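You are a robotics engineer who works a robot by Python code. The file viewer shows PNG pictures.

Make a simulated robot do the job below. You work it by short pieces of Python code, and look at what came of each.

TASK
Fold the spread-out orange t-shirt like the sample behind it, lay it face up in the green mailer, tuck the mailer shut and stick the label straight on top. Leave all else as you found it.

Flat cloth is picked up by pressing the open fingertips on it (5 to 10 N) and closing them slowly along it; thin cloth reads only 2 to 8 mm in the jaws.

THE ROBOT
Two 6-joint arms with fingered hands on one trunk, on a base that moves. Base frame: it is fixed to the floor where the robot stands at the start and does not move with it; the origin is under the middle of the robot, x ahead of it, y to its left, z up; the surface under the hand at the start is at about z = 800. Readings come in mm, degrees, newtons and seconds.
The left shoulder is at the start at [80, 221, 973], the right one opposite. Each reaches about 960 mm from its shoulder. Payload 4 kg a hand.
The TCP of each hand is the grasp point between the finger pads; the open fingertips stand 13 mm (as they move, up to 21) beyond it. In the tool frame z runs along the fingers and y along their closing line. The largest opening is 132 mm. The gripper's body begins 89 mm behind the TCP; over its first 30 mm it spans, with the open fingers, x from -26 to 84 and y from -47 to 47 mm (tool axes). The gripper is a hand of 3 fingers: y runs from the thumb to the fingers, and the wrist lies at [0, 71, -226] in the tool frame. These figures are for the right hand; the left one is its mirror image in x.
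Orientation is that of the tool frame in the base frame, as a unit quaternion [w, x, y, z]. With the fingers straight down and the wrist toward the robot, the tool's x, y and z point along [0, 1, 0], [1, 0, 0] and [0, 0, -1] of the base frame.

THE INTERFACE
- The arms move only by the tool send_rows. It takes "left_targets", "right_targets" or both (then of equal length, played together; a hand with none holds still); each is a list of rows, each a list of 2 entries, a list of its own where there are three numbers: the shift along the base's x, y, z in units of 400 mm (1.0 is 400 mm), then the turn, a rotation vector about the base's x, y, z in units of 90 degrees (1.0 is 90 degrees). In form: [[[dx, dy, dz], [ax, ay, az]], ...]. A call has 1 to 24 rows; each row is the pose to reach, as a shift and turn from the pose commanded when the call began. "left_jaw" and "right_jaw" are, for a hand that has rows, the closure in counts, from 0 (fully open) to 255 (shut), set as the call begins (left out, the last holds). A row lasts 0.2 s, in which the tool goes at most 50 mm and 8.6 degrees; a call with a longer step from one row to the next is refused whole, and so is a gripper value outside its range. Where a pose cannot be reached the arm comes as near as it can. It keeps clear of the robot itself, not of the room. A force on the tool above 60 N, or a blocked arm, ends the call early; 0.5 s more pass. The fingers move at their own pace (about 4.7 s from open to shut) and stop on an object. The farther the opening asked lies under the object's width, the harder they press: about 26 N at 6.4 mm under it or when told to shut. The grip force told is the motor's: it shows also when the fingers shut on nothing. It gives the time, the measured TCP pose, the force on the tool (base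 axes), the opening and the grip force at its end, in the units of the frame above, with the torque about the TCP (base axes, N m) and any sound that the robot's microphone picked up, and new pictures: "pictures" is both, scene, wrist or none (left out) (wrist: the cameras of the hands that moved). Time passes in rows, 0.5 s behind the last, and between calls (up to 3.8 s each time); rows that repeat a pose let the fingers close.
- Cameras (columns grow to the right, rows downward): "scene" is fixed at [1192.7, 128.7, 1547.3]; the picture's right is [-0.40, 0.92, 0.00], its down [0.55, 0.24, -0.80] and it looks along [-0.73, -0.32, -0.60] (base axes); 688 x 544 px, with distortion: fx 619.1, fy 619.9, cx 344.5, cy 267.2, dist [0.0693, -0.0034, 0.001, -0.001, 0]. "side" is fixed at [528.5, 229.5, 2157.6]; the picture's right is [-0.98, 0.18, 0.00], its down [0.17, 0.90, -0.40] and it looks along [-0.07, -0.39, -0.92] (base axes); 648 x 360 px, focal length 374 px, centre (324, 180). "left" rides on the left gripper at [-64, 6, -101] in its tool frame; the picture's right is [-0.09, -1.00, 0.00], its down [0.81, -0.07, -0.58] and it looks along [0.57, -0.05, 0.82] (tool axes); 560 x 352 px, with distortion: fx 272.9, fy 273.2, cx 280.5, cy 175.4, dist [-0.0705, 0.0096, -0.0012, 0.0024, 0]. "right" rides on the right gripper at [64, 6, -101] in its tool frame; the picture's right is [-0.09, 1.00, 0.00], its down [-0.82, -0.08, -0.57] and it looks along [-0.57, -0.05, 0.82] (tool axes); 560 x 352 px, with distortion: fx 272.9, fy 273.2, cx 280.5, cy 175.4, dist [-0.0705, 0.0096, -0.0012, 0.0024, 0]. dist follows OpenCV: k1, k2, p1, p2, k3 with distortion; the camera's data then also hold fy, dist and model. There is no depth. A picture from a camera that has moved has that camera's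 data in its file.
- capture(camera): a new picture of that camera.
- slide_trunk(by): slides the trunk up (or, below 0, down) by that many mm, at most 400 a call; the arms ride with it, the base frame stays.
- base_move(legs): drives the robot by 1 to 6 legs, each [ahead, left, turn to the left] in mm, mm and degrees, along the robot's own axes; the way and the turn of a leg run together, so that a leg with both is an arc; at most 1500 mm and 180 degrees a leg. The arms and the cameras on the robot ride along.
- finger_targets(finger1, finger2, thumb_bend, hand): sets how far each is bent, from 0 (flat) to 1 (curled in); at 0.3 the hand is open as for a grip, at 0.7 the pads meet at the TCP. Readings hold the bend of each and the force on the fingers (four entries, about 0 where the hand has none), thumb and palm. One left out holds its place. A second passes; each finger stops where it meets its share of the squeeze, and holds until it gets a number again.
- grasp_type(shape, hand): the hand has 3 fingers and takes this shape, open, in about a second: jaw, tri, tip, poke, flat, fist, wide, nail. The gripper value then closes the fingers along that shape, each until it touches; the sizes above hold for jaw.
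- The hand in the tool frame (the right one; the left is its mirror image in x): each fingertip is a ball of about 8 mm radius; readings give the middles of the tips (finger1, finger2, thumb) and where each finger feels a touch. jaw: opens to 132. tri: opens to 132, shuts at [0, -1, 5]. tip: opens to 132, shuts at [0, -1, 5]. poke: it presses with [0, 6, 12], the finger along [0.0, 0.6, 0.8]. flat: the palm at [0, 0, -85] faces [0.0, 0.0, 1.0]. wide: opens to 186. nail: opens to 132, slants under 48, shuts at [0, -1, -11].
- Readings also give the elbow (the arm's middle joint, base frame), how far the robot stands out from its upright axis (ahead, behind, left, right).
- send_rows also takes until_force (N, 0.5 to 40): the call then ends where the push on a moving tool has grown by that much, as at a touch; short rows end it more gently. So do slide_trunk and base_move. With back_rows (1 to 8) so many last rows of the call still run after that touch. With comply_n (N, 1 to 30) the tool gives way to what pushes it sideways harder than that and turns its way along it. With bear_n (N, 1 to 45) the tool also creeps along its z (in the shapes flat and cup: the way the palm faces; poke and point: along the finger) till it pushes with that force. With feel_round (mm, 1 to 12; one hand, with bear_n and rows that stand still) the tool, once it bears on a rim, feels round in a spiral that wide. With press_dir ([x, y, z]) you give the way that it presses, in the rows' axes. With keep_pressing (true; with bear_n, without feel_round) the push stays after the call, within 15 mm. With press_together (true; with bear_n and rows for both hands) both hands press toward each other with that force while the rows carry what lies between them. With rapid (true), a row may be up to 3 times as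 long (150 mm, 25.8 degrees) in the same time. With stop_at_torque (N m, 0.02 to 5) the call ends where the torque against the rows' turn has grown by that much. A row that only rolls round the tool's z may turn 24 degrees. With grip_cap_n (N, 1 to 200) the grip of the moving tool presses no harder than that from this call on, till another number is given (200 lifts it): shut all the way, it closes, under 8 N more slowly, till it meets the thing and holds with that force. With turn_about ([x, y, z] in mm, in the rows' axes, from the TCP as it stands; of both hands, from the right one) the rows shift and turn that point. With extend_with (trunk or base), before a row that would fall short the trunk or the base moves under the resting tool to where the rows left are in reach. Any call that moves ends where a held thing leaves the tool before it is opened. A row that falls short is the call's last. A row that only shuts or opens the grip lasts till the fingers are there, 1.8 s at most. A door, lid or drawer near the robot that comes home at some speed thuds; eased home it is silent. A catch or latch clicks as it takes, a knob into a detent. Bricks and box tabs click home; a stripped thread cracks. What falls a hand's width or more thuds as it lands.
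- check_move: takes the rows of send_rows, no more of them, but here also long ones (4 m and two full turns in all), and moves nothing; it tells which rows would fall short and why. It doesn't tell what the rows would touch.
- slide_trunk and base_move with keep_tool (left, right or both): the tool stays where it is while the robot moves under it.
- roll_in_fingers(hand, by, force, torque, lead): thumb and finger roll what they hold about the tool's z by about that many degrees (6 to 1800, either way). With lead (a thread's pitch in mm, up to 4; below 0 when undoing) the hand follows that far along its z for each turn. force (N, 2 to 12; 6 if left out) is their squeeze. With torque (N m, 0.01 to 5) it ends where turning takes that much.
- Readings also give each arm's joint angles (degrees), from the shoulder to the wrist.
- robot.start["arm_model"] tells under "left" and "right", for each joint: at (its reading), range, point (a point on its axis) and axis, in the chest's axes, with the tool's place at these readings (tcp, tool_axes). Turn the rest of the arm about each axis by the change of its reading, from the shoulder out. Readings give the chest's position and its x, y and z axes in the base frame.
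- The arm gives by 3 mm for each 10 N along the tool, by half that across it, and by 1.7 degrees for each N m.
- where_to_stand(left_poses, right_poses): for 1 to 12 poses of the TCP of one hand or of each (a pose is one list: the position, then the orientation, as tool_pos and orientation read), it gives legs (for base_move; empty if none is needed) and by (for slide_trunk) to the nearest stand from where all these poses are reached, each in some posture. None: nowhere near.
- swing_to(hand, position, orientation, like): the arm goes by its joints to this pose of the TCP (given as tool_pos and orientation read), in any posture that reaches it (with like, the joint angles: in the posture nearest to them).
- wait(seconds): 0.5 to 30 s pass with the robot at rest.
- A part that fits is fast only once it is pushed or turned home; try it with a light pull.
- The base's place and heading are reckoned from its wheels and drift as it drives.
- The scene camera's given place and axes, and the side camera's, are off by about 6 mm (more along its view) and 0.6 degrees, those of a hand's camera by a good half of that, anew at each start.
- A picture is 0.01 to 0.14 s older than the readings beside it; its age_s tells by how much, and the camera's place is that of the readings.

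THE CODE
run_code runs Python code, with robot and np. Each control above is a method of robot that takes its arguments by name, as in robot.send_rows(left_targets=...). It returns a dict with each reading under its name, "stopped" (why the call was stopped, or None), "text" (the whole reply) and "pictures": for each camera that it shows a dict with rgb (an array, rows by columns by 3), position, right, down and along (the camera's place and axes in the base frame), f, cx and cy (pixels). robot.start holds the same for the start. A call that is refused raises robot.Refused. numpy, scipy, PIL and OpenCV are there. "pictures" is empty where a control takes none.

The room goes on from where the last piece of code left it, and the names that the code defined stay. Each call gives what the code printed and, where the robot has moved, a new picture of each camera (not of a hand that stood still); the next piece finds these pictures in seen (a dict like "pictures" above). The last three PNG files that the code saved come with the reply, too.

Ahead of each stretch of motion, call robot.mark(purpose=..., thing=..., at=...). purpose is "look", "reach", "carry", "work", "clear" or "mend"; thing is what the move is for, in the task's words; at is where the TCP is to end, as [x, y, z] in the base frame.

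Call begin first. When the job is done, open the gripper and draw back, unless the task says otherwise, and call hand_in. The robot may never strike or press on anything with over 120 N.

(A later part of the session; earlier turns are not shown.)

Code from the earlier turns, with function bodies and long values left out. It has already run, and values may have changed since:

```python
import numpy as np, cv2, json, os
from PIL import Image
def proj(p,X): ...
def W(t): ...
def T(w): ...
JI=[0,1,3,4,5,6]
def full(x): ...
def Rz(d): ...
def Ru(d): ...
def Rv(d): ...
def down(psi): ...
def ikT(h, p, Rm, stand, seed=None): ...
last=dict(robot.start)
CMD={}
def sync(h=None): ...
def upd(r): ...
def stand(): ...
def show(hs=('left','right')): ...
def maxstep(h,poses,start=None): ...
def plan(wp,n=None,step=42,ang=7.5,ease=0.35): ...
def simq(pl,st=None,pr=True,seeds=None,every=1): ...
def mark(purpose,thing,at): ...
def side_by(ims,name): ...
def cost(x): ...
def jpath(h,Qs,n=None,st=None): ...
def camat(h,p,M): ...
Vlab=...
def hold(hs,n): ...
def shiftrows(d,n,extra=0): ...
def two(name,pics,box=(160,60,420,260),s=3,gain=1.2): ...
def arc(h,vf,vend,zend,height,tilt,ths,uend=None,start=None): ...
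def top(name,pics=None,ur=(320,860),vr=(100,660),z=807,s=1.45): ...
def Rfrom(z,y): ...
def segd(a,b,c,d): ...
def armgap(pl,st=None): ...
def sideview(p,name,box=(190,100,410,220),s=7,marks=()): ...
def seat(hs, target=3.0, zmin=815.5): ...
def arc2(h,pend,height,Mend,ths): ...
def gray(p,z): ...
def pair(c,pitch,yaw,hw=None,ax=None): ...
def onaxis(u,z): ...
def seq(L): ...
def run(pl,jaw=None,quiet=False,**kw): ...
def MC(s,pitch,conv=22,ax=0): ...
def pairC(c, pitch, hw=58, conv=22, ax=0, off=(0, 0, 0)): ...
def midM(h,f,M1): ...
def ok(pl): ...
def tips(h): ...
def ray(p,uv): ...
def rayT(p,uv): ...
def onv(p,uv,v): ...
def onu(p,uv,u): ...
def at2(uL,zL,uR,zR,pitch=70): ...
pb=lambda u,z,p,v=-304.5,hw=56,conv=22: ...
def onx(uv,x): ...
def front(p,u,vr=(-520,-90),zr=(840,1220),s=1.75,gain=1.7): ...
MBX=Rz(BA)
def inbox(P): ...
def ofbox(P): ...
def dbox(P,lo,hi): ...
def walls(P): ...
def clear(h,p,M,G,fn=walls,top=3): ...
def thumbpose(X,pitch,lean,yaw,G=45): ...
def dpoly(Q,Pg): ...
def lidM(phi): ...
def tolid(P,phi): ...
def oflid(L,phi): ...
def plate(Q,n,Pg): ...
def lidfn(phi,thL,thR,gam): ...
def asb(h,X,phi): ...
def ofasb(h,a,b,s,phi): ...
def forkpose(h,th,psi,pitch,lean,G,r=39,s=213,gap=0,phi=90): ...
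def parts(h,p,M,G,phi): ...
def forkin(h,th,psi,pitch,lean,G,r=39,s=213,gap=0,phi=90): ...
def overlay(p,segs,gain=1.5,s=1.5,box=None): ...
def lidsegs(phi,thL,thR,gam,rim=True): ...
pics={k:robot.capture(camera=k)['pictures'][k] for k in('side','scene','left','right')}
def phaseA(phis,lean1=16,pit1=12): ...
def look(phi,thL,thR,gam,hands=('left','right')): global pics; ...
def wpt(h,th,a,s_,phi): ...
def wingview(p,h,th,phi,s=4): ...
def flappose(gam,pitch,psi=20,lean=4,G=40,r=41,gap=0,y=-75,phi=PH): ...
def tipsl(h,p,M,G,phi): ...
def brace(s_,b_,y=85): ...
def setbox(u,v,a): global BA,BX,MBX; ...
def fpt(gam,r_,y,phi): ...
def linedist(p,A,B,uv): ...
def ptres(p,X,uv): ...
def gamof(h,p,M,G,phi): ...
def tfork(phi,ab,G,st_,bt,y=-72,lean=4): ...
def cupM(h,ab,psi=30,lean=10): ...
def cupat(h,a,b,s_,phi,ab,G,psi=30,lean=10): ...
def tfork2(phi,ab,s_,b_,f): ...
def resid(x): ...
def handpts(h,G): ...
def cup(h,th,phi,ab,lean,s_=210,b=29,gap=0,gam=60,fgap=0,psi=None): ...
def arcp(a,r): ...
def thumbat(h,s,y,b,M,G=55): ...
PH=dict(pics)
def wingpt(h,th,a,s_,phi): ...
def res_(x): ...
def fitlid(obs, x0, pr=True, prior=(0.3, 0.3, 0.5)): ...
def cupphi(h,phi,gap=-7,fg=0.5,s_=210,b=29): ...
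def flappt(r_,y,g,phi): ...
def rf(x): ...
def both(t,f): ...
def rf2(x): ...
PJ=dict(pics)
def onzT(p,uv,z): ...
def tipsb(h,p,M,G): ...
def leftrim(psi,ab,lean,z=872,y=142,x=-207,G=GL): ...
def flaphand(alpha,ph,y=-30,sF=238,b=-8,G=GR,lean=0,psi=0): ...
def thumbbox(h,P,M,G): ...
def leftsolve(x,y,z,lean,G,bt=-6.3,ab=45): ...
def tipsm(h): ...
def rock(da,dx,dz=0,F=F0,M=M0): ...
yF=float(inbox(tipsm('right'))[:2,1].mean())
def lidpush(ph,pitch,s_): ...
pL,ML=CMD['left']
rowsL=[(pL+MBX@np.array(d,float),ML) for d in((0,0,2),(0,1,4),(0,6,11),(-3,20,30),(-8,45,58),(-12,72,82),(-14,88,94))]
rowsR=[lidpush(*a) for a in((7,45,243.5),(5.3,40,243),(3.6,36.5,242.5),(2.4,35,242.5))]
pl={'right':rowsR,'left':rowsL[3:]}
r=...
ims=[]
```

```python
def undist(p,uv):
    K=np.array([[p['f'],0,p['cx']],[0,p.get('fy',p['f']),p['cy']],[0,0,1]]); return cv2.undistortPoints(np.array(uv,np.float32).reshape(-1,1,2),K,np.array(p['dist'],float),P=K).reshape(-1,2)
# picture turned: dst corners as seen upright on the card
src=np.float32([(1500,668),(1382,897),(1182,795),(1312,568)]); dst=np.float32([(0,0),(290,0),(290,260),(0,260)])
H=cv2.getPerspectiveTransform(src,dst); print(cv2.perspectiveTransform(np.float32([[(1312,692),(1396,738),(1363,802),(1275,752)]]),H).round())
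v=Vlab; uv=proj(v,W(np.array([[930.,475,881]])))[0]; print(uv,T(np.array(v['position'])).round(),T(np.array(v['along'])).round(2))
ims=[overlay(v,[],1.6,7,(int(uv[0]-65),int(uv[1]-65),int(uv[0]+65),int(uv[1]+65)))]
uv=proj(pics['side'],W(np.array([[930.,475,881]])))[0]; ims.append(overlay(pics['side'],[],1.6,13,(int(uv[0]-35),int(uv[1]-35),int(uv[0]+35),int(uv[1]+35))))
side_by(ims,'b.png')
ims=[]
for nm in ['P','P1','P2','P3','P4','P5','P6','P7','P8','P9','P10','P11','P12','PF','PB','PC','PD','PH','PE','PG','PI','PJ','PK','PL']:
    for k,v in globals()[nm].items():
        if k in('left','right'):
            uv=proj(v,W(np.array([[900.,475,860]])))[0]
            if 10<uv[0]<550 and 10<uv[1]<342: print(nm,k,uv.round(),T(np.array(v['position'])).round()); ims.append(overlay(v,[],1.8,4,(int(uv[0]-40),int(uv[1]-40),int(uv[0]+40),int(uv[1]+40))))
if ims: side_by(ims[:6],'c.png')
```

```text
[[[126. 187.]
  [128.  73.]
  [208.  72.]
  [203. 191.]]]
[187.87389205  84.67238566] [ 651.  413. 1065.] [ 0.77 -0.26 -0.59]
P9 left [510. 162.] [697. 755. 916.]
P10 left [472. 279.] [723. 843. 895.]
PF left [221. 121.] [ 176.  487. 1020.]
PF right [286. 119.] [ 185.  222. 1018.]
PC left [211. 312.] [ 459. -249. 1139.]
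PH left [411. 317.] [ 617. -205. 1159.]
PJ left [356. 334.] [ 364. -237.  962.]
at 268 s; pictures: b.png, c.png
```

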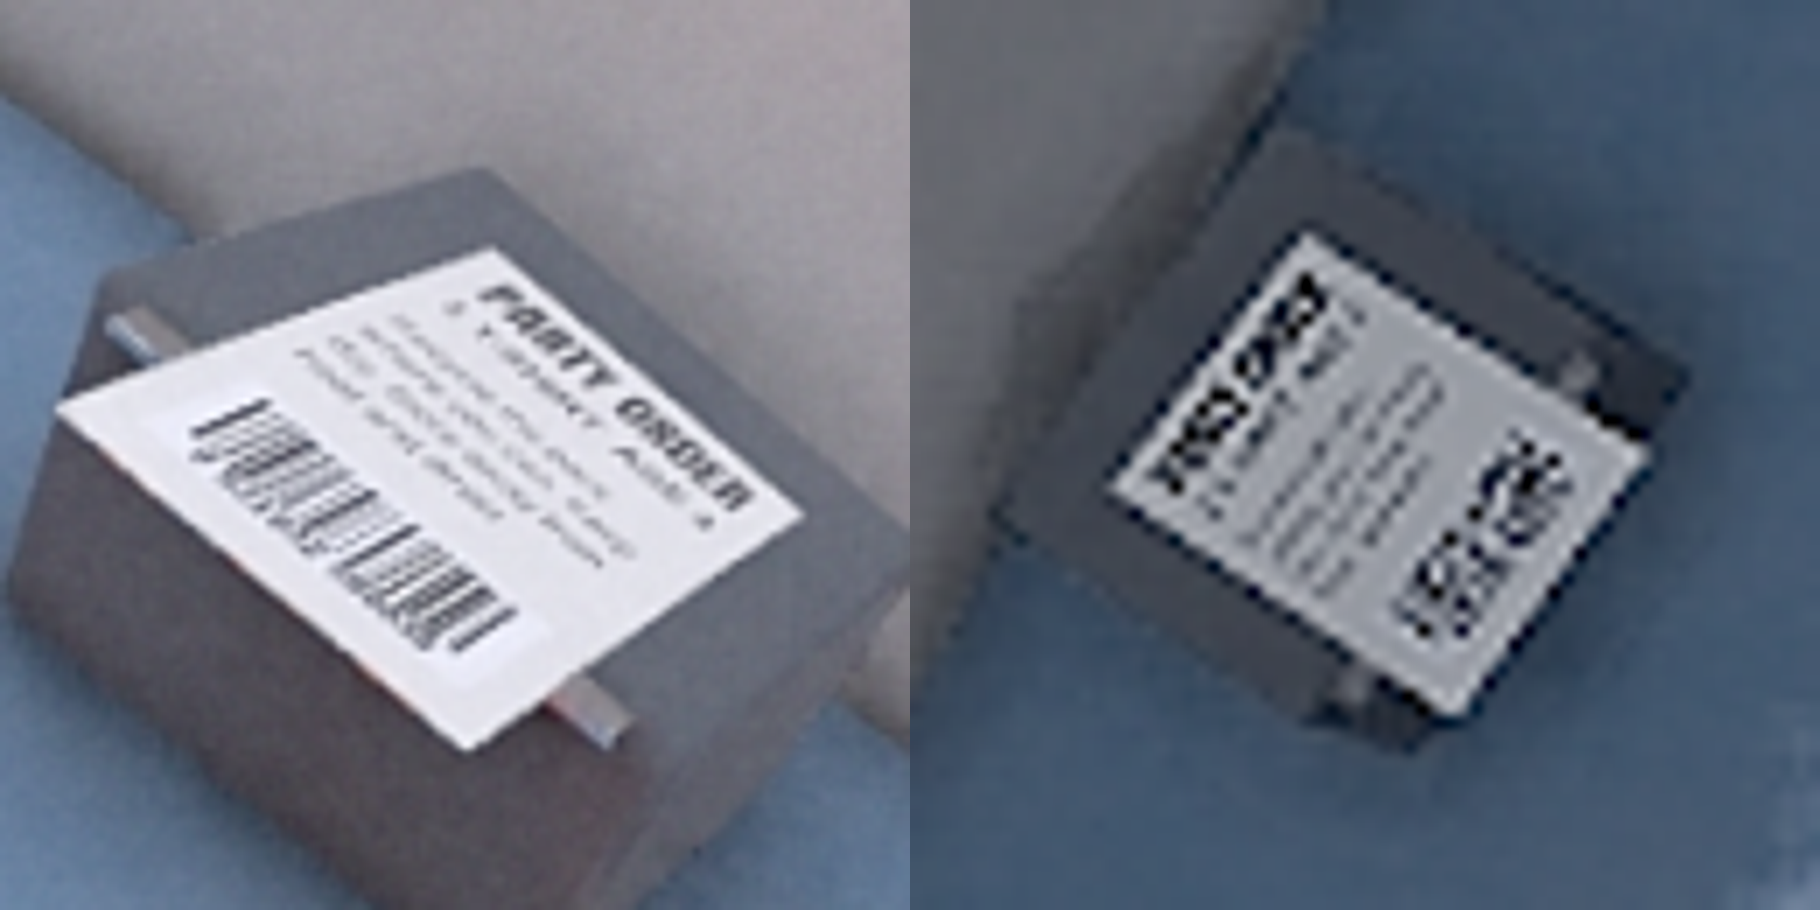

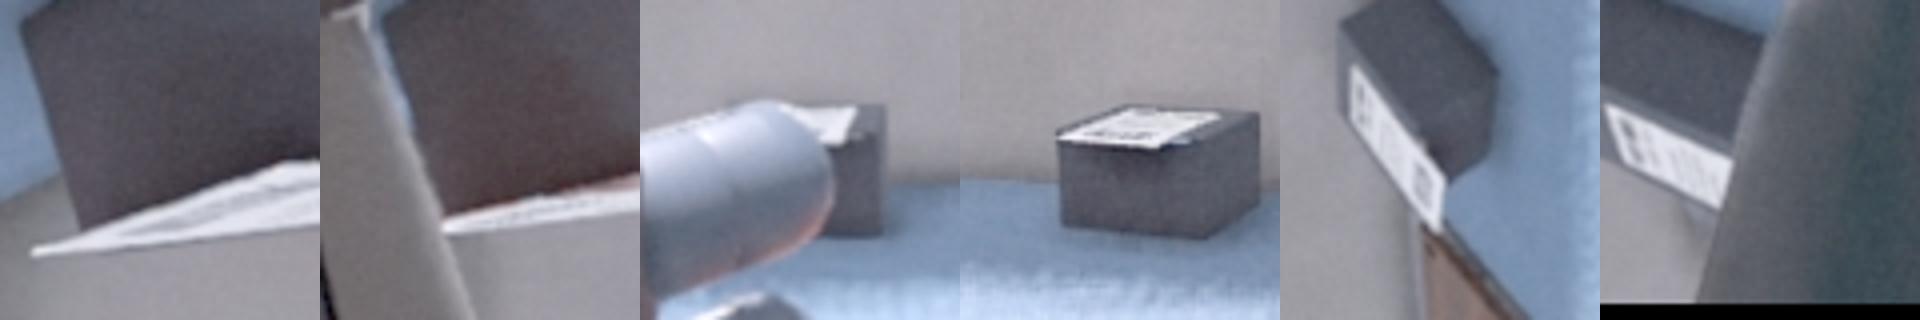

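```python
LN=np.array([875.5,481.7,881.]); LA=-8.2
def labgrip(pitch,d=11,dz=0,back=0): Mz=Rz(LA); return LN+Mz@[d-back,0,dz],Mz@Rv(-pitch)@down(0)
seedL=np.array(last['left_joint angles'],float); seedR=np.array(last['right_joint angles'],float)
for tr in(300,350,400):
  for u in(-10,30):
    for v in(100,200,280):
        o=[]
        for pz in(labgrip(85),labgrip(85,back=70,dz=10),labgrip(60,d=20,dz=60)):
            q,e,m,pts=ikT('left',*pz,(u,v,0,tr),full([0,40,50,0,-50,0])); o.append('%s e%.0f m%.0f'%(q[JI].round().astype(int),e,m))
        print(tr,u,v,' | '.join(o),'elb z',pts[3][2].round())
```

```text
300 -10 100 [ 18  45  40  25 -46 -37] e0 m38 | [ 21  31  67  23 -59 -34] e0 m56 | [ 15  62  32   8 -76 -24] e0 m30 elb z 1130.0
300 -10 200 [  9  39  51  16 -48 -23] e0 m49 | [ 11  26  75  16 -59 -22] e0 m56 | [  7  55  45   5 -81 -15] e0 m34 elb z 1091.0
300 -10 280 [  1  37  54   9 -47 -13] e0 m52 | [  2  24  77   9 -58 -12] e0 m57 | [  0  54  48   3 -82  -8] e0 m33 elb z 1083.0
300 30 100 [ 19  35  57  23 -54 -34] e0 m55 | [ 22  24  78  24 -63 -34] e0 m52 | [ 16  50  54   8 -87 -23] e0 m28 elb z 1064.0
300 30 200 [  9  31  66  15 -54 -22] e0 m61 | [ 12  19  85  16 -62 -22] e0 m53 | [  7  46  62   5 -89 -15] e0 m26 elb z 1042.0
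300 30 280 [  1  29  68   8 -53 -12] e0 m62 | [  2  18  87   9 -61 -12] e0 m54 | [  0  45  64   3 -90  -8] e0 m25 elb z 1036.0
350 -10 100 [ 18  55  12  37 -30 -52] e1 m10 | [ 21  31  58  26 -51 -38] e0 m56 | [ 15  67  12   9 -61 -26] e2 m10 elb z 1214.0
350 -10 200 [  9  42  38  19 -38 -28] e0 m36 | [ 11  26  67  17 -51 -25] e0 m64 | [  7  55  37   5 -73 -16] e0 m35 elb z 1141.0
350 -10 280 [  1  40  42  11 -37 -15] e0 m40 | [  2  24  69  10 -50 -14] e0 m65 | [  0  54  40   3 -74  -9] e0 m38 elb z 1132.0
350 30 100 [ 19  37  46  27 -45 -40] e0 m44 | [ 22  24  70  26 -56 -38] e0 m59 | [ 16  49  48   8 -79 -25] e0 m36 elb z 1108.0
350 30 200 [  9  31  56  17 -45 -25] e0 m54 | [ 12  19  77  17 -54 -24] e0 m61 | [  7  45  57   5 -82 -15] e0 m33 elb z 1083.0
350 30 280 [  1  30  59   9 -44 -13] e0 m57 | [  2  17  80   9 -53 -13] e0 m62 | [  0  43  59   3 -83  -8] e0 m32 elb z 1078.0
400 -10 100 [ 17  52  12  34 -27 -49] e25 m10 | [ 21  34  45  30 -42 -45] e0 m43 | [ 15  63  12   8 -55 -26] e15 m10 elb z 1238.0
400 -10 200 [  8  51  12  30 -22 -40] e8 m10 | [ 11  27  56  20 -42 -29] e0 m54 | [  7  63  13   6 -56 -18] e0 m11 elb z 1236.0
400 -10 280 [  1  50  12  20 -19 -25] e2 m10 | [  2  25  59  11 -41 -16] e0 m57 | [  0  57  25   3 -62  -9] e0 m23 elb z 1200.0
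400 30 100 [ 19  44  25  36 -33 -52] e0 m23 | [ 22  25  59  29 -48 -43] e0 m57 | [ 16  50  38   9 -70 -26] e0 m36 elb z 1163.0
400 30 200 [  9  34  42  22 -35 -30] e0 m40 | [ 12  20  68  19 -46 -28] e0 m66 | [  7  44  49   5 -74 -16] e0 m41 elb z 1132.0
400 30 280 [  1  33  46  12 -34 -16] e0 m44 | [  2  18  71  11 -44 -15] e0 m69 | [  0  43  51   3 -75  -9] e0 m40 elb z 1126.0
at 268 s; pictures: none, as the robot has not moved
```

```python
def placeL(pitch=68,x=-168,y=-15,z=905): return ofbox((x,y,z)),MBX@Rv(-pitch)@down(0)
def pressR(yaw,pitch,x=-85,y=-15,z=876,roll=0):
    M=MBX@Rz(yaw)@Rv(-pitch)@down(roll); return ofbox((x,y,z))-M@[0,-9,4],M
def gap2(A,B,st):
    ch={};info={}
    for h,(p,M) in(('left',A),('right',B)):
        q,e,m,pts=ikT(h,p,M,st,np.array(last[h+'_joint angles'],float)); info[h]=(q[JI].round().astype(int).tolist(),round(e),round(m),pts[3].round().astype(int).tolist(),pts[5].round().astype(int).tolist())
        ch[h]=[(pts[1],pts[3],50),(pts[3],pts[4],58),(pts[4],pts[5],40),(pts[5],pts[6],50),(pts[6],p+M@[0,0,-100],45),(p+M@[0,0,-100],p+M@[0,0,-35],45),(p+M@[0,0,-35],p,15),(p+M@[0,0,-101],p+M@[70*(1 if h=='right' else -1),6,-101],20)]
    return round(min(segd(a,b,c,d)-r1-r2 for a,b,r1 in ch['left'] for c,d,r2 in ch['right'])),info
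for st in((-30,-220,0,330),(-90,-220,0,330),(-90,-220,0,420),(-30,-220,0,520)):
    print(st,gap2(placeL(),pressR(60,50),st)[1]['left'])
    for yaw,pitch in((45,45),(60,45),(80,40),(80,50),(100,40)):
        g,i=gap2(placeL(),pressR(yaw,pitch),st); print('   ',yaw,pitch,'gap',g,i['right'])
```

```text
(-30, -220, 0, 330) ([-50, 11, 105, -22, -98, 47], 0, 17, [118, -81, 942], [325, -331, 1055])
    45 45 gap -17 ([-6, 18, 100, 4, -115, -41], 2, 0, [203, -426, 960], [519, -394, 1093])
    60 45 gap -12 ([-4, 22, 96, 5, -115, -58], 0, 0, [223, -430, 969], [543, -409, 1094])
    80 40 gap -20 ([-4, 27, 88, 0, -115, -79], 2, 0, [256, -425, 989], [580, -401, 1102])
    80 50 gap 2 ([0, 26, 87, 11, -112, -79], 0, 3, [248, -440, 983], [577, -438, 1085])
    100 40 gap -20 ([-4, 32, 80, 0, -113, -99], 0, 2, [281, -423, 1007], [611, -398, 1103])
(-90, -220, 0, 330) ([-45, 16, 97, -20, -94, 43], 0, 21, [91, -100, 955], [325, -331, 1055])
    45 45 gap -17 ([-5, 27, 87, 4, -111, -42], 0, 4, [194, -423, 988], [520, -394, 1095])
    60 45 gap -14 ([-3, 31, 81, 5, -110, -59], 0, 5, [213, -428, 1001], [543, -409, 1095])
    80 40 gap -22 ([-4, 37, 72, 0, -109, -80], 0, 6, [246, -423, 1028], [581, -400, 1103])
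    80 50 gap 1 ([0, 36, 71, 10, -106, -81], 0, 9, [238, -440, 1021], [577, -438, 1085])
    100 40 gap -22 ([-4, 43, 62, 0, -105, -100], 0, 10, [271, -421, 1054], [611, -398, 1103])
(-90, -220, 0, 420) ([-45, 14, 85, -21, -80, 49], 0, 35, [81, -89, 1039], [325, -331, 1055])
    45 45 gap -19 ([-5, 24, 76, 3, -97, -43], 0, 18, [179, -424, 1068], [520, -394, 1095])
    60 45 gap -16 ([-3, 28, 70, 4, -96, -60], 0, 19, [200, -429, 1081], [543, -409, 1095])
    80 40 gap -16 ([-4, 35, 59, 0, -95, -80], 0, 20, [237, -424, 1111], [581, -400, 1103])
    80 50 gap 2 ([0, 34, 58, 10, -92, -83], 0, 23, [233, -440, 1106], [577, -438, 1085])
    100 40 gap -1 ([-4, 42, 47, 0, -90, -100], 0, 25, [270, -422, 1143], [611, -398, 1103])
(-30, -220, 0, 520) ([-50, 9, 75, -24, -68, 60], 0, 47, [110, -72, 1129], [325, -331, 1055])
    45 45 gap -17 ([-6, 15, 74, 3, -85, -43], 0, 30, [181, -428, 1140], [520, -394, 1095])
    60 45 gap -12 ([-4, 19, 68, 4, -85, -60], 0, 30, [204, -431, 1150], [543, -409, 1095])
    80 40 gap 5 ([-4, 25, 59, 0, -85, -79], 0, 30, [244, -426, 1171], [581, -400, 1103])
    80 50 gap 11 ([0, 25, 57, 10, -81, -85], 0, 34, [243, -440, 1170], [577, -438, 1085])
    100 40 gap 25 ([-4, 32, 48, 0, -81, -99], 0, 34, [280, -423, 1197], [611, -398, 1103])
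at 268 s; pictures: none, as the robot has not moved
```

```python
YG=-22
def labgrip(slope=0,pitch=88,d=11,dz=0,back=0,yg=YG):
    Mz=Rz(LA); M=Mz@Rv(slope)@Rz(yg)@Rv(-pitch)@down(0); return LN+Mz@[d,0,dz]-Mz@Rz(yg)@[back,0,0],M
def placeL(slope=22,x=-166,y=-15,z=907,yg=YG): return ofbox((x,y,z)),MBX@Rv(slope)@Rz(yg)@Rv(-88)@down(0)
print(placeL()[1].round(2))
for tr,u,v in((390,25,200),(390,25,260),(370,25,200),(370,25,260),(350,25,200)):
    o=[]
    for pz in(labgrip(),labgrip(back=70,dz=10),labgrip(30,d=20,dz=60)):
        q,e,m,pts=ikT('left',*pz,(u,v,0,tr),full([0,40,50,0,-50,0])); o.append('%s e%.0f m%.0f'%(q[JI].round().astype(int),e,m))
    print(tr,u,v,' | '.join(o),'wr',pts[5].round())
for st in((-70,-200,0,370),(-110,-200,0,370),(-70,-200,0,390)):
    print(st,gap2(placeL(),pressR(60,50),st)[1]['left'])
    for yaw,pitch in((30,45),(45,45),(60,45),(60,55),(80,45)):
        g,i=gap2(placeL(),pressR(yaw,pitch),st); print('   ',yaw,pitch,'gap',g,i['right'])
```

```text
[[ 0.29  0.4   0.87]
 [ 0.95  0.01 -0.32]
 [-0.14  0.91 -0.38]]
390 25 200 [ 16  51  12  54 -39 -81] e11 m10 | [ 21  34  45  46 -54 -71] e0 m43 | [ 13  64  12  22 -68 -45] e6 m10 wr [ 761.  577. 1113.]
390 25 260 [ 11  50  12  55 -36 -79] e2 m10 | [ 16  29  53  42 -53 -63] e0 m51 | [  9  59  22  21 -72 -39] e0 m20 wr [ 769.  581. 1112.]
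370 25 200 [ 16  52  12  54 -41 -81] e3 m10 | [ 21  32  51  44 -58 -67] e0 m49 | [ 14  65  12  22 -70 -45] e1 m10 wr [ 768.  581. 1113.]
370 25 260 [ 11  43  30  46 -43 -67] e0 m28 | [ 16  28  58  40 -56 -60] e0 m56 | [  9  56  31  20 -78 -37] e0 m29 wr [ 769.  581. 1112.]
350 25 200 [ 16  46  28  47 -47 -71] e0 m26 | [ 21  31  56  42 -60 -64] e0 m54 | [ 14  61  25  21 -78 -42] e0 m23 wr [ 769.  581. 1112.]
(-70, -200, 0, 370) ([-39, 8, 101, -3, -81, 24], 0, 34, [81, -37, 978], [342, -246, 1057])
    30 45 gap -17 ([-6, 20, 92, 2, -107, -27], 0, 8, [172, -405, 1004], [502, -373, 1095])
    45 45 gap -21 ([-3, 22, 88, 4, -107, -44], 0, 8, [187, -411, 1011], [520, -394, 1095])
    60 45 gap -10 ([-1, 26, 82, 5, -106, -61], 0, 9, [207, -416, 1023], [543, -409, 1095])
    60 55 gap -11 ([2, 23, 84, 14, -100, -63], 0, 15, [189, -428, 1012], [527, -442, 1073])
    80 45 gap 16 ([0, 32, 73, 5, -104, -82], 0, 11, [238, -420, 1044], [579, -419, 1095])
(-110, -200, 0, 370) ([-36, 13, 95, -2, -80, 21], 0, 35, [68, -50, 987], [342, -246, 1057])
    30 45 gap -17 ([-5, 26, 82, 2, -104, -28], 0, 11, [167, -403, 1023], [502, -373, 1095])
    45 45 gap -21 ([-3, 29, 78, 4, -103, -45], 0, 12, [182, -410, 1033], [520, -394, 1095])
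    60 45 gap -10 ([-1, 32, 72, 5, -102, -61], 0, 13, [202, -416, 1048], [543, -409, 1095])
    60 55 gap -11 ([2, 29, 73, 14, -96, -64], 0, 19, [185, -429, 1035], [527, -442, 1073])
    80 45 gap 16 ([0, 39, 60, 5, -99, -83], 0, 16, [235, -420, 1077], [579, -419, 1095])
(-70, -200, 0, 390) ([-39, 8, 99, -3, -78, 24], 0, 37, [78, -34, 997], [342, -246, 1057])
    30 45 gap -17 ([-6, 19, 89, 2, -104, -27], 0, 11, [167, -405, 1022], [502, -373, 1095])
    45 45 gap -21 ([-3, 22, 85, 4, -104, -45], 0, 11, [183, -412, 1029], [520, -394, 1095])
    60 45 gap -10 ([-1, 25, 80, 5, -103, -61], 0, 12, [203, -417, 1041], [543, -409, 1095])
    60 55 gap -11 ([2, 22, 81, 14, -97, -64], 0, 18, [186, -428, 1031], [527, -442, 1073])
    80 45 gap 16 ([0, 31, 70, 5, -101, -83], 0, 14, [236, -420, 1063], [579, -419, 1095])
at 268 s; pictures: none, as the robot has not moved
```

```python
def fine(A,B,st,GLf=4,GRf=4,seeds=None):
    S={};info={}
    for h,(p,M),G in(('left',A,GLf),('right',B,GRf)):
        q,e,m,pts=ikT(h,p,M,st,np.array((seeds or {}).get(h,last[h+'_joint angles']),float)); info[h]=(q[JI].round().astype(int).tolist(),round(e),round(m),pts[5].round().astype(int).tolist())
        Pt,Rr_,N=handpts(h,G); Pw=list(p+Pt@M.T); Rr_=list(Rr_); N=list(N)
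        for a,b,r1,nm in((pts[1],pts[3],52,'upper'),(pts[3],pts[4],58,'elbow'),(pts[4],pts[5],42,'fore')):
            for t in np.linspace(0,1,10): Pw.append(a+(b-a)*t); Rr_.append(r1); N.append(nm)
        S[h]=(np.array(Pw),np.array(Rr_),N)
    D=np.linalg.norm(S['left'][0][:,None]-S['right'][0][None],axis=2)-S['left'][1][:,None]-S['right'][1][None]; i,j=np.unravel_index(D.argmin(),D.shape)
    return round(D.min()),S['left'][2][i],S['right'][2][j],'room',round((S['right'][0][:,1]-S['right'][1]).min()+570),info
st=(-80,-200,0,360)
for yaw,pitch,roll in((45,50,0),(60,50,0),(75,50,0),(90,45,0),(90,55,0),(100,50,0),(75,45,-30),(75,45,30),(90,40,-45),(90,40,-90)):
    o=fine(placeL(),pressR(yaw,pitch,roll=roll),st); print(yaw,pitch,roll,o[:5],o[5]['right'])
```

```text
45 50 0 (-19, 'f1m', 'cam', 'room', 96) ([-1, 22, 89, 8, -104, -45], 0, 11, [508, -408, 1085])
60 50 0 (2, 'f1m', 'cam', 'room', 82) ([1, 26, 82, 9, -104, -62], 0, 11, [535, -426, 1085])
75 50 0 (24, 'f1m', 'cam', 'room', 72) ([2, 31, 74, 10, -103, -78], 0, 12, [566, -436, 1085])
90 45 0 (37, 'cam', 'elbow', 'room', 88) ([0, 37, 66, 5, -103, -92], 0, 12, [597, -420, 1095])
90 55 0 (38, 'f2d', 'f1m', 'room', 52) ([3, 37, 61, 15, -100, -95], 0, 15, [599, -456, 1073])
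100 50 0 (37, 'f2d', 'f1d', 'room', 73) ([1, 41, 56, 10, -100, -104], 0, 15, [620, -435, 1085])
75 45 -30 (33, 'f1m', 'cam', 'room', 75) ([1, 39, 60, 13, -115, -54], 6, 0, [608, -435, 1083])
75 45 30 (20, 'f2d', 'f1m', 'room', 90) ([0, 25, 84, 5, -89, -100], 0, 26, [529, -418, 1087])
90 40 -45 (48, 'f1d', 'td', 'room', 93) ([0, 53, 33, 8, -115, -57], 7, 0, [662, -415, 1084])
90 40 -90 (33, 'f1d', 'td', 'room', 52) ([3, 65, 6, 28, -115, -19], 11, 0, [663, -455, 1059])
at 268 s; pictures: none, as the robot has not moved
```

```python
p0,M0=CMD['right']
mark('work','lid of the mailer',p0+[0,0,-3])
r=run({'right':[(p0+[0,0,-d],M0) for d in(1.5,3,4.5)]},until_force=4.5)
print(inbox(tipsm('right')).round(1).tolist(),last['right_finger forces'])
p0,M0=CMD['right']
mark('clear','lid of the mailer',p0+[0,0,18])
r=run({'right':[(p0+[0,0,d],M0) for d in(4,10,18)]})
print(inbox(tipsm('right')).round(1).tolist(),last['right_finger forces'])
look(0,88,88,90,hands=('right',))
```

```text
right p [ 412.9 -338.2  861.4] y [0.81 0.05 0.58] z [ 0.58  0.04 -0.81] F [-1.6  1.4  3.7] gap 30.0 gf 0.0 q [-14 -10  88   1 -82  10]
stopped: stopped in row 3 (right hand): the force on the tool changed by as much as was asked; the commanded pose now lies on the row's line, as far along as the tool got | clock 269.4 | stand [-3.090e+01 -1.964e+02  2.000e-01  5.944e+02]
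[[-241.9, -15.8, 870.0], [-243.4, -39.9, 870.4], [-280.7, -27.6, 843.9]] [2.2, 2.1, 0.0, 0.0, 0.0, 0.0]
right p [ 412.5 -338.   878.1] y [0.82 0.05 0.57] z [ 0.57  0.04 -0.82] F [-0.6  1.2 -1.2] gap 31.5 gf 0.0 q [-14 -11  92   1 -86  10]
stopped: None | clock 270.4 | stand [-3.080e+01 -1.963e+02  2.000e-01  5.944e+02]
[[-242.9, -14.8, 887.3], [-241.5, -38.5, 886.9], [-281.4, -27.4, 860.9]] [0.1, 0.0, 0.0, 0.0, 0.0, 0.0]
at 270 s; pictures: scene, right, side, c.png, b.png
```

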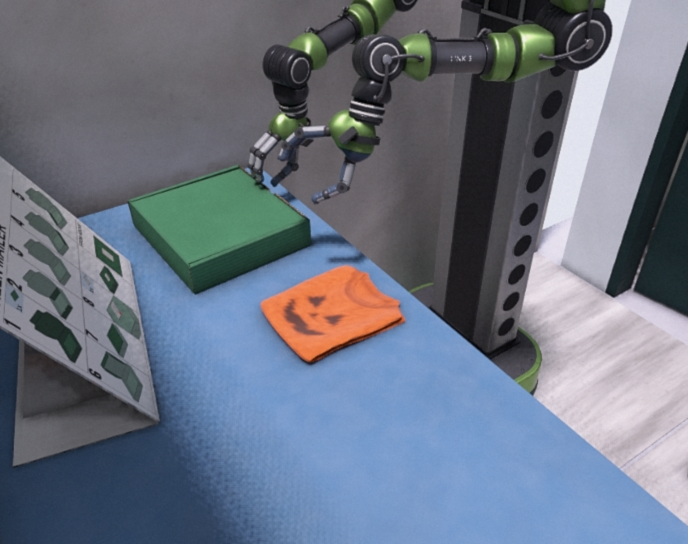

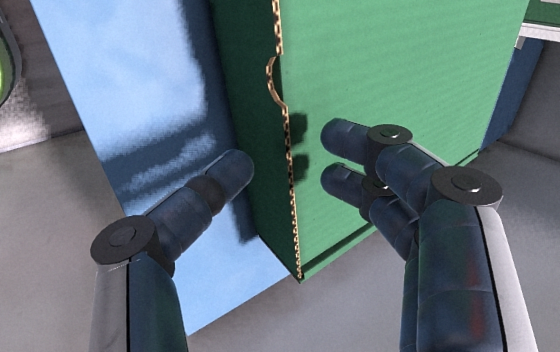

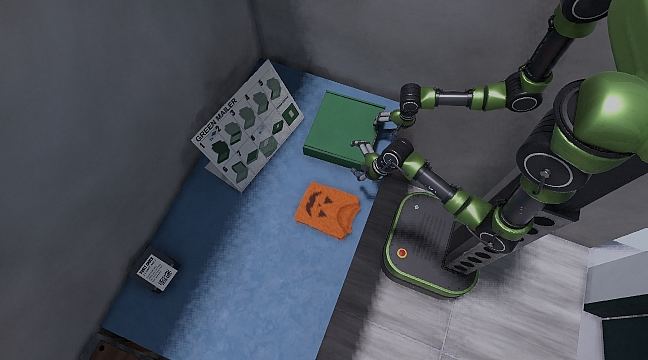

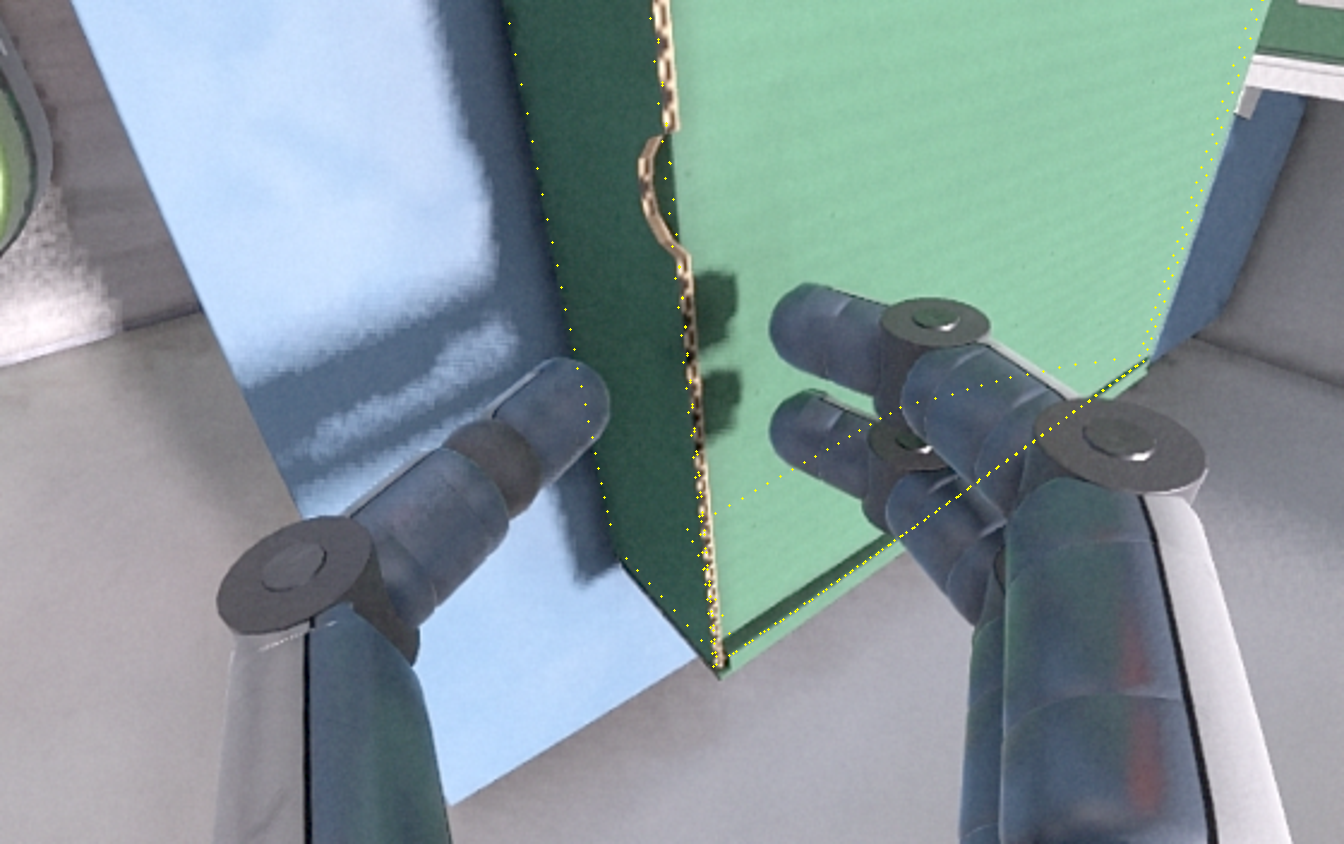

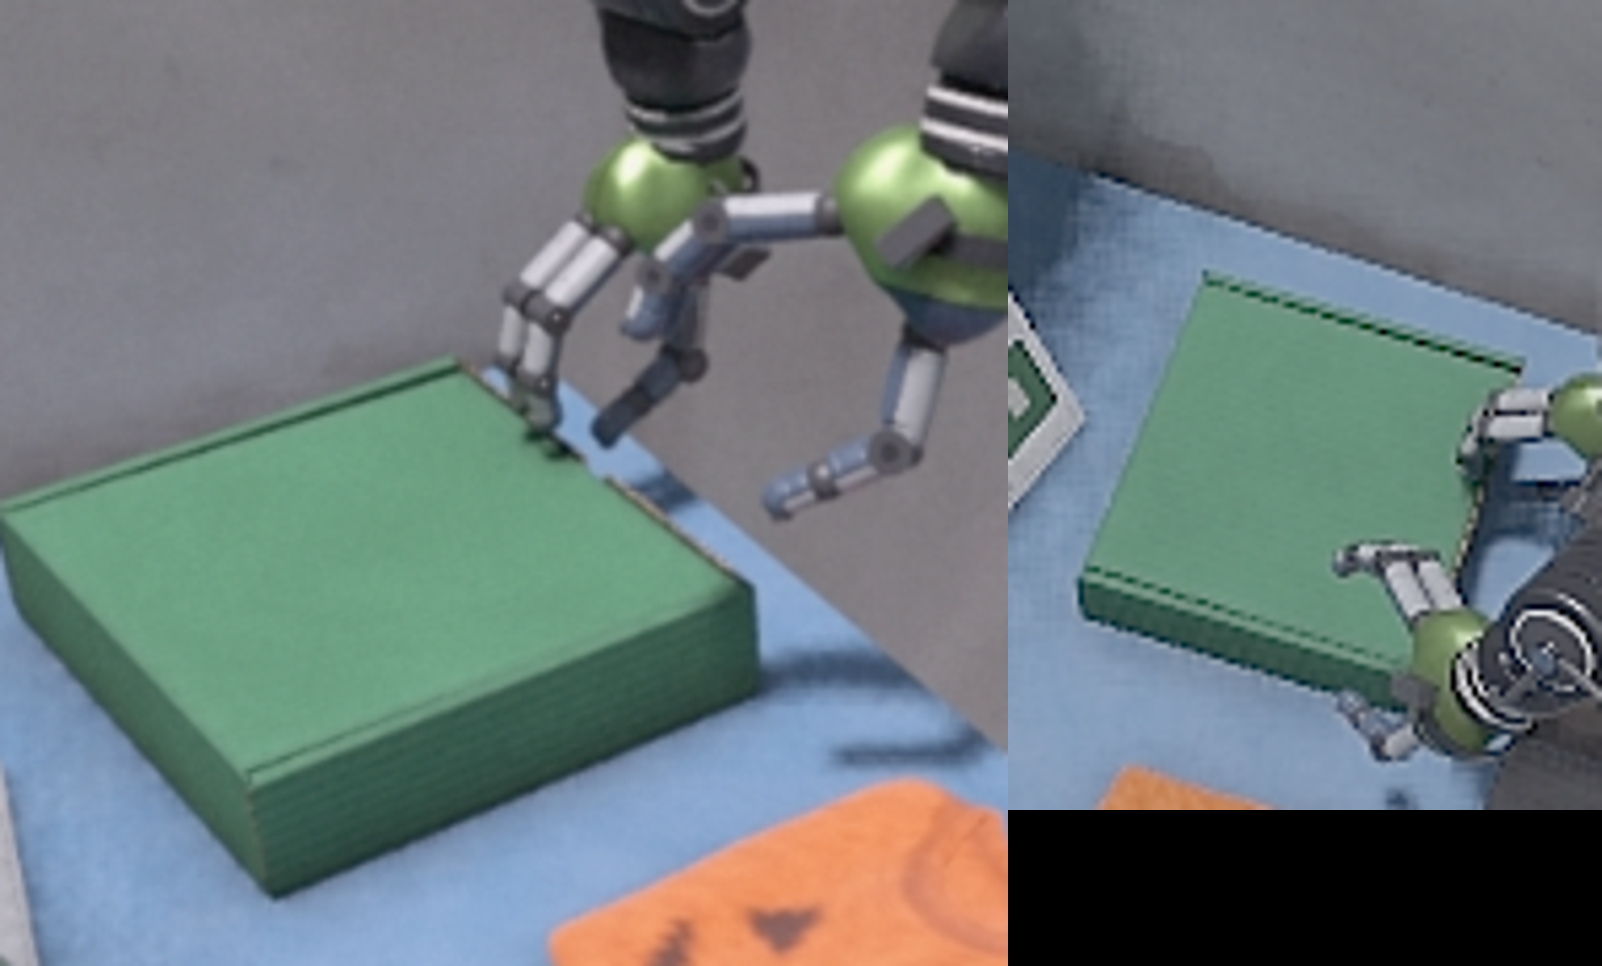

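```python
S0=stand(); S1=(25,245,0,360); S2=(-80,-200,0,360)
pRh,MRh=pressR(88,50,roll=8); travR=(np.array([590,-352,985.]),MRh)
travL=(np.array([625,105,995.]),labgrip()[1])
for st in(tuple(S0),(S0[0],S0[1],S0[2],360)):
    print(fine(travL,travR,st,30,10))
pl=plan({'right':[(CMD['right'][0]+[25,-4,50],MBX@Rz(12)@Rv(-38)@down(0)),travR],'left':[travL]})
print(len(pl['right'])); armgap(pl); simq(pl,every=3); print(ok(pl))
for p,M in pl['right'][:4]: print(clear('right',p,M,30,walls,2))
```

```text
(338, 'upper', 'upper', 'room', 28, {'left': ([26, 12, 61, 50, -54, -80], 0, 59, [432, 217, 1074]), 'right': ([7, 26, 59, 11, -82, -105], 0, 33, [584, -480, 1184])})
(338, 'upper', 'upper', 'room', 28, {'left': ([26, 10, 104, 39, -84, -50], 0, 31, [432, 217, 1074]), 'right': ([7, 30, 91, 13, -115, -98], 11, 0, [580, -483, 1176])})
16
arm gap [141 152 168 189 214 243 272 294 315 335 342 342 342 342 342 342] {'right': 'err 0 marg 23 low 1122', 'left': 'err 0 marg 38 low 1074'}
r 0 [ 421 -340  899] q [-12 -11  95   0 -88   5] e0 m27 elb [  16 -424 1192] wr [ 345 -350 1122]
r 3 [ 450 -343  938] q [ -7  -9  99   0 -92 -15] e0 m23 elb [  30 -419 1191] wr [ 370 -377 1158]
r 6 [ 491 -347  961] q [  0  -2  96   2 -92 -42] e0 m23 elb [  73 -417 1191] wr [ 417 -416 1175]
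r 9 [ 535 -350  977] q [  5   8  85   5 -90 -70] e0 m25 elb [ 139 -424 1202] wr [ 482 -452 1184]
r 12 [ 568 -352  984] q [  7  18  72   9 -86 -91] e0 m29 elb [ 202 -434 1223] wr [ 541 -472 1185]
r 15 [ 590 -352  985] q [   7   26   59   11  -82 -105] e0 m33 elb [ 248 -440 1249] wr [ 584 -480 1184]
l 0 [ 457 -100  997] q [-17 -15 109 -14 -77 -33] e0 m38 elb [  -7   41 1195] wr [ 323  -58 1187]
l 3 [484 -68 997] q [ -7 -14 106  -5 -69 -41] e0 m41 elb [  -2   30 1194] wr [ 339   -8 1174]
l 6 [523 -20 996] q [  6 -10  99   9 -62 -52] e0 m48 elb [  24   22 1191] wr [ 363   61 1151]
l 9 [566  33 996] q [ 17  -2  87  26 -58 -64] e0 m57 elb [  70   32 1191] wr [ 391  132 1121]
l 12 [601  76 995] q [ 23   5  73  40 -56 -73] e0 m59 elb [ 114   54 1198] wr [ 415  184 1093]
l 15 [625 105 995] q [ 26  12  61  50 -54 -80] e0 m59 elb [ 149   75 1208] wr [ 432  217 1074]
True
[(13.1, 'front', 'td'), (67.9, 'floor', 'td')]
[(26.8, 'front', 'td'), (87.2, 'floor', 'td')]
[(38.2, 'front', 'td'), (99.2, 'floor', 'td')]
[(46.7, 'front', 'td'), (100.9, 'Rw', 'td')]
at 270 s; pictures: scene, side
```

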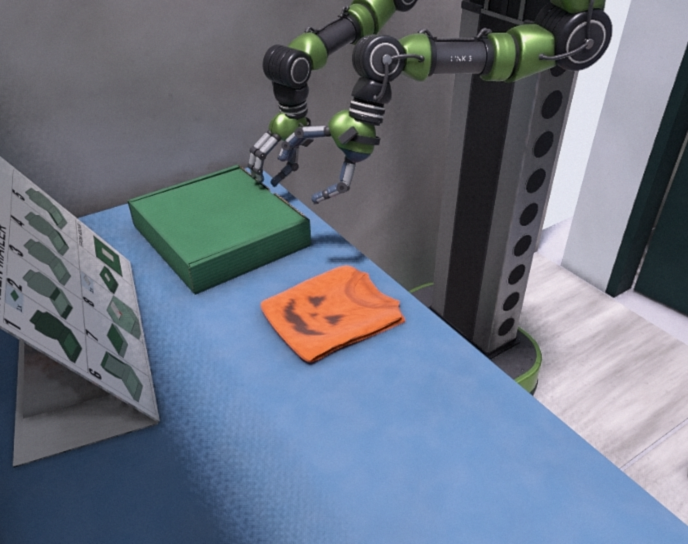

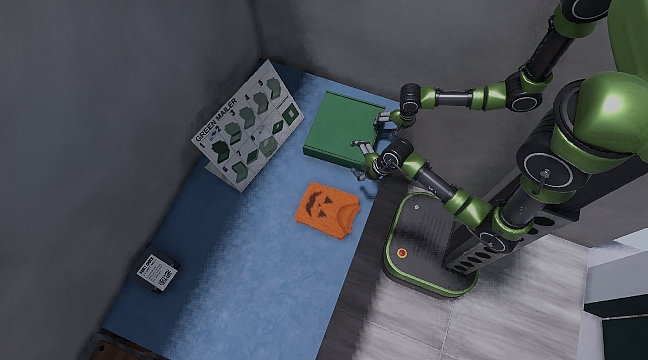

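```python
for yaw,pitch,roll in((88,48,20),(88,50,30),(95,48,30),(80,52,20)):
    P_=pressR(yaw,pitch,roll=roll); o=fine(placeL(),P_,S2); print(yaw,pitch,roll,'press',o[:5],o[5]['right'])
    tR=(np.array([625,-312,955.]),P_[1])
    for st in(tuple(S0),(S0[0],S0[1],S0[2],360)):
        o=fine(travL,tR,st,30,10); print('      trav',o[3:5],o[5]['right'])
```

```text
88 48 20 press (27, 'f2d', 'f1m', 'room', 73) ([1, 31, 74, 10, -93, -106], 0, 22, [567, -435, 1085])
      trav ('room', 72) ([2, 32, 45, 11, -65, -112], 0, 43, [604, -436, 1155])
      trav ('room', 72) ([2, 32, 84, 11, -104, -104], 0, 11, [604, -436, 1155])
88 50 30 press (23, 'f2d', 'f1m', 'room', 61) ([3, 29, 76, 15, -87, -114], 0, 28, [554, -447, 1076])
      trav ('room', 61) ([3, 30, 46, 17, -60, -123], 0, 44, [594, -446, 1147])
      trav ('room', 61) ([3, 30, 86, 15, -98, -112], 0, 17, [594, -446, 1147])
95 48 30 press (24, 'f2d', 'f1m', 'room', 65) ([2, 32, 72, 15, -87, -121], 0, 28, [570, -443, 1081])
      trav ('room', 65) ([3, 34, 41, 17, -59, -130], 0, 39, [609, -443, 1151])
      trav ('room', 65) ([3, 33, 82, 15, -98, -119], 0, 17, [609, -443, 1151])
80 52 20 press (26, 'f2d', 'f1m', 'room', 63) ([3, 28, 77, 13, -92, -98], 0, 23, [548, -445, 1076])
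      trav ('room', 62) ([3, 28, 49, 14, -65, -105], 0, 47, [586, -445, 1146])
      trav ('room', 62) ([3, 29, 88, 13, -103, -96], 0, 12, [586, -445, 1146])
at 270 s; pictures: none, as the robot has not moved
```

```python
MPR=pressR(88,48,roll=20)[1]; travR=(np.array([625,-312,955.]),MPR)
pl=plan({'right':[(CMD['right'][0]+[28,0,42],MBX@Rz(12)@Rv(-37)@down(3)),travR],'left':[travL]},ang=8.2,ease=0.2)
print(len(pl['right'])); armgap(pl)
print(min(clear('right',p,M,25,lidfn(0,90,90,90),1)[0] for p,M in pl['right']))
if ok(pl):
    mark('reach','label',labgrip()[0])
    r=run(pl,jaw={'left':190,'right':245})
    if not r['stopped']:
        r=upd(robot.slide_trunk(by=float(360-stand()[3]),keep_tool='both')); sync(); show()
PM={k:robot.capture(camera=k)['pictures'][k] for k in('side','scene','left','right')}
```

```text
15
arm gap [143 156 176 199 224 252 271 288 304 319 332 342 342 342 342] {'right': 'err 0 marg 24 low 1123', 'left': 'err 0 marg 38 low 1074'}
(8.8, 'lid', 'td')
right p [ 624.1 -311.3  954.2] y [-0.36  0.62  0.69] z [-0.02  0.74 -0.67] F [-0.6  1.1 -1.3] gap 5.1 gf 0.1 q [   2   31   47   11  -65 -111]
left p [624.8 104.7 995.3] y [ 0.03 -0.02  1.  ] z [ 0.86 -0.5  -0.03] F [ 2.5 -2.2 -0.4] gap 33.6 gf 0.0 q [ 26  11  62  50 -54 -81]
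stopped: None | clock 274.1 | stand [-2.850e+01 -1.960e+02  2.000e-01  5.944e+02]
left p [625.7 104.7 996. ] y [ 0.03 -0.02  1.  ] z [ 0.86 -0.5  -0.03] F [ 2.4 -2.  -0.9] gap 33.6 gf 0.0 q [ 26   9 104  39 -84 -51]
right p [ 624.9 -311.5  954.1] y [-0.36  0.63  0.69] z [-0.02  0.74 -0.67] F [-0.1  1.6 -1.2] gap 5.1 gf 0.0 q [   2   31   85   10 -104 -104]
stopped: None | clock 277.9 | stand [-2.830e+01 -1.959e+02  2.000e-01  3.622e+02]
at 278 s; pictures: scene, right, left, side
```

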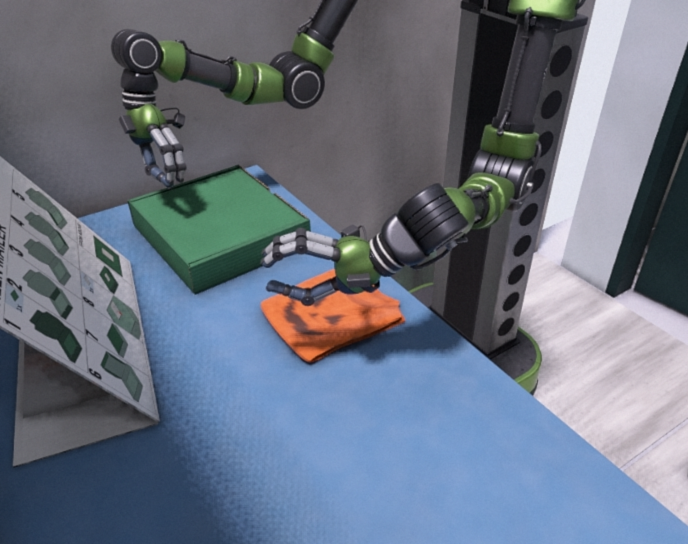

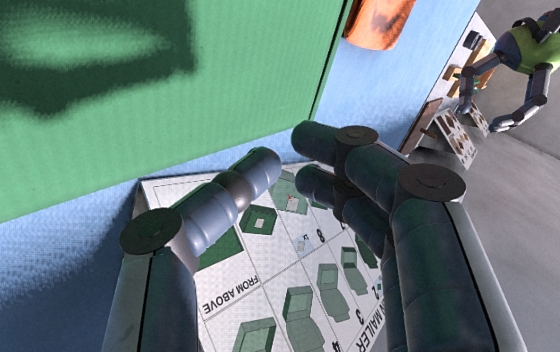

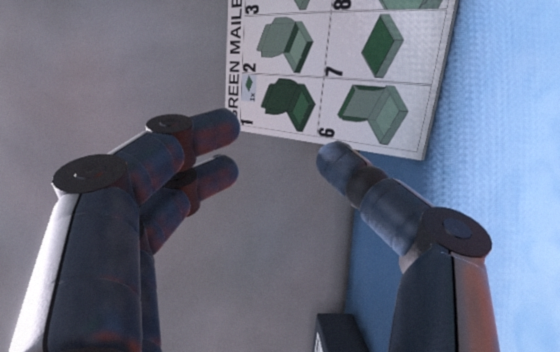

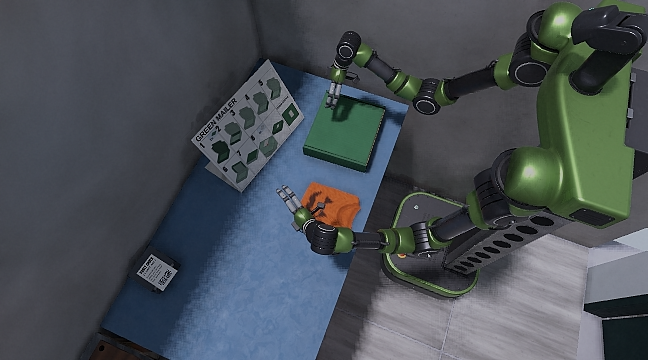

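```python
side_by([overlay(PM['side'],[],1.8,5,(340,170,490,320)),overlay(PM['scene'],[],1.5,4,(390,240,580,430))],'a.png')
for z in(100,150,200,250,300,350):
    print(z,[onzT(PM['side'],uv,z).round().tolist() for uv in((389,230),(381,262),(425,289),(466,275))],[onzT(PM['scene'],uv,z).round().tolist() for uv in((536,372),(420,286))])
print([onzT(PM['side'],uv,801).round().tolist() for uv in((372,200),(340,280))],[onzT(PM['side'],uv,0).round().tolist() for uv in((372,270),(345,340))])
```

```text
100 [[198.0, -208.0, 100.0], [185.0, -19.0, 100.0], [-77.0, 32.0, 100.0], [-264.0, -120.0, 100.0]] [[-332.0, -44.0, 100.0], [-312.0, -581.0, 100.0]]
150 [[202.0, -191.0, 150.0], [188.0, -7.0, 150.0], [-67.0, 43.0, 150.0], [-250.0, -106.0, 150.0]] [[-288.0, -17.0, 150.0], [-268.0, -536.0, 150.0]]
200 [[205.0, -175.0, 200.0], [192.0, 5.0, 200.0], [-58.0, 53.0, 200.0], [-235.0, -91.0, 200.0]] [[-244.0, 10.0, 200.0], [-225.0, -490.0, 200.0]]
250 [[208.0, -158.0, 250.0], [195.0, 17.0, 250.0], [-48.0, 64.0, 250.0], [-221.0, -77.0, 250.0]] [[-200.0, 37.0, 250.0], [-181.0, -444.0, 250.0]]
300 [[211.0, -141.0, 300.0], [199.0, 29.0, 300.0], [-38.0, 75.0, 300.0], [-207.0, -62.0, 300.0]] [[-156.0, 65.0, 300.0], [-138.0, -398.0, 300.0]]
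350 [[214.0, -125.0, 350.0], [202.0, 41.0, 350.0], [-28.0, 86.0, 350.0], [-192.0, -48.0, 350.0]] [[-112.0, 92.0, 350.0], [-95.0, -353.0, 350.0]]
[[339.0, -66.0, 801.0], [349.0, 263.0, 801.0]] [[212.0, 19.0, 0.0], [229.0, 419.0, 0.0]]
at 278 s; pictures: a.png
```

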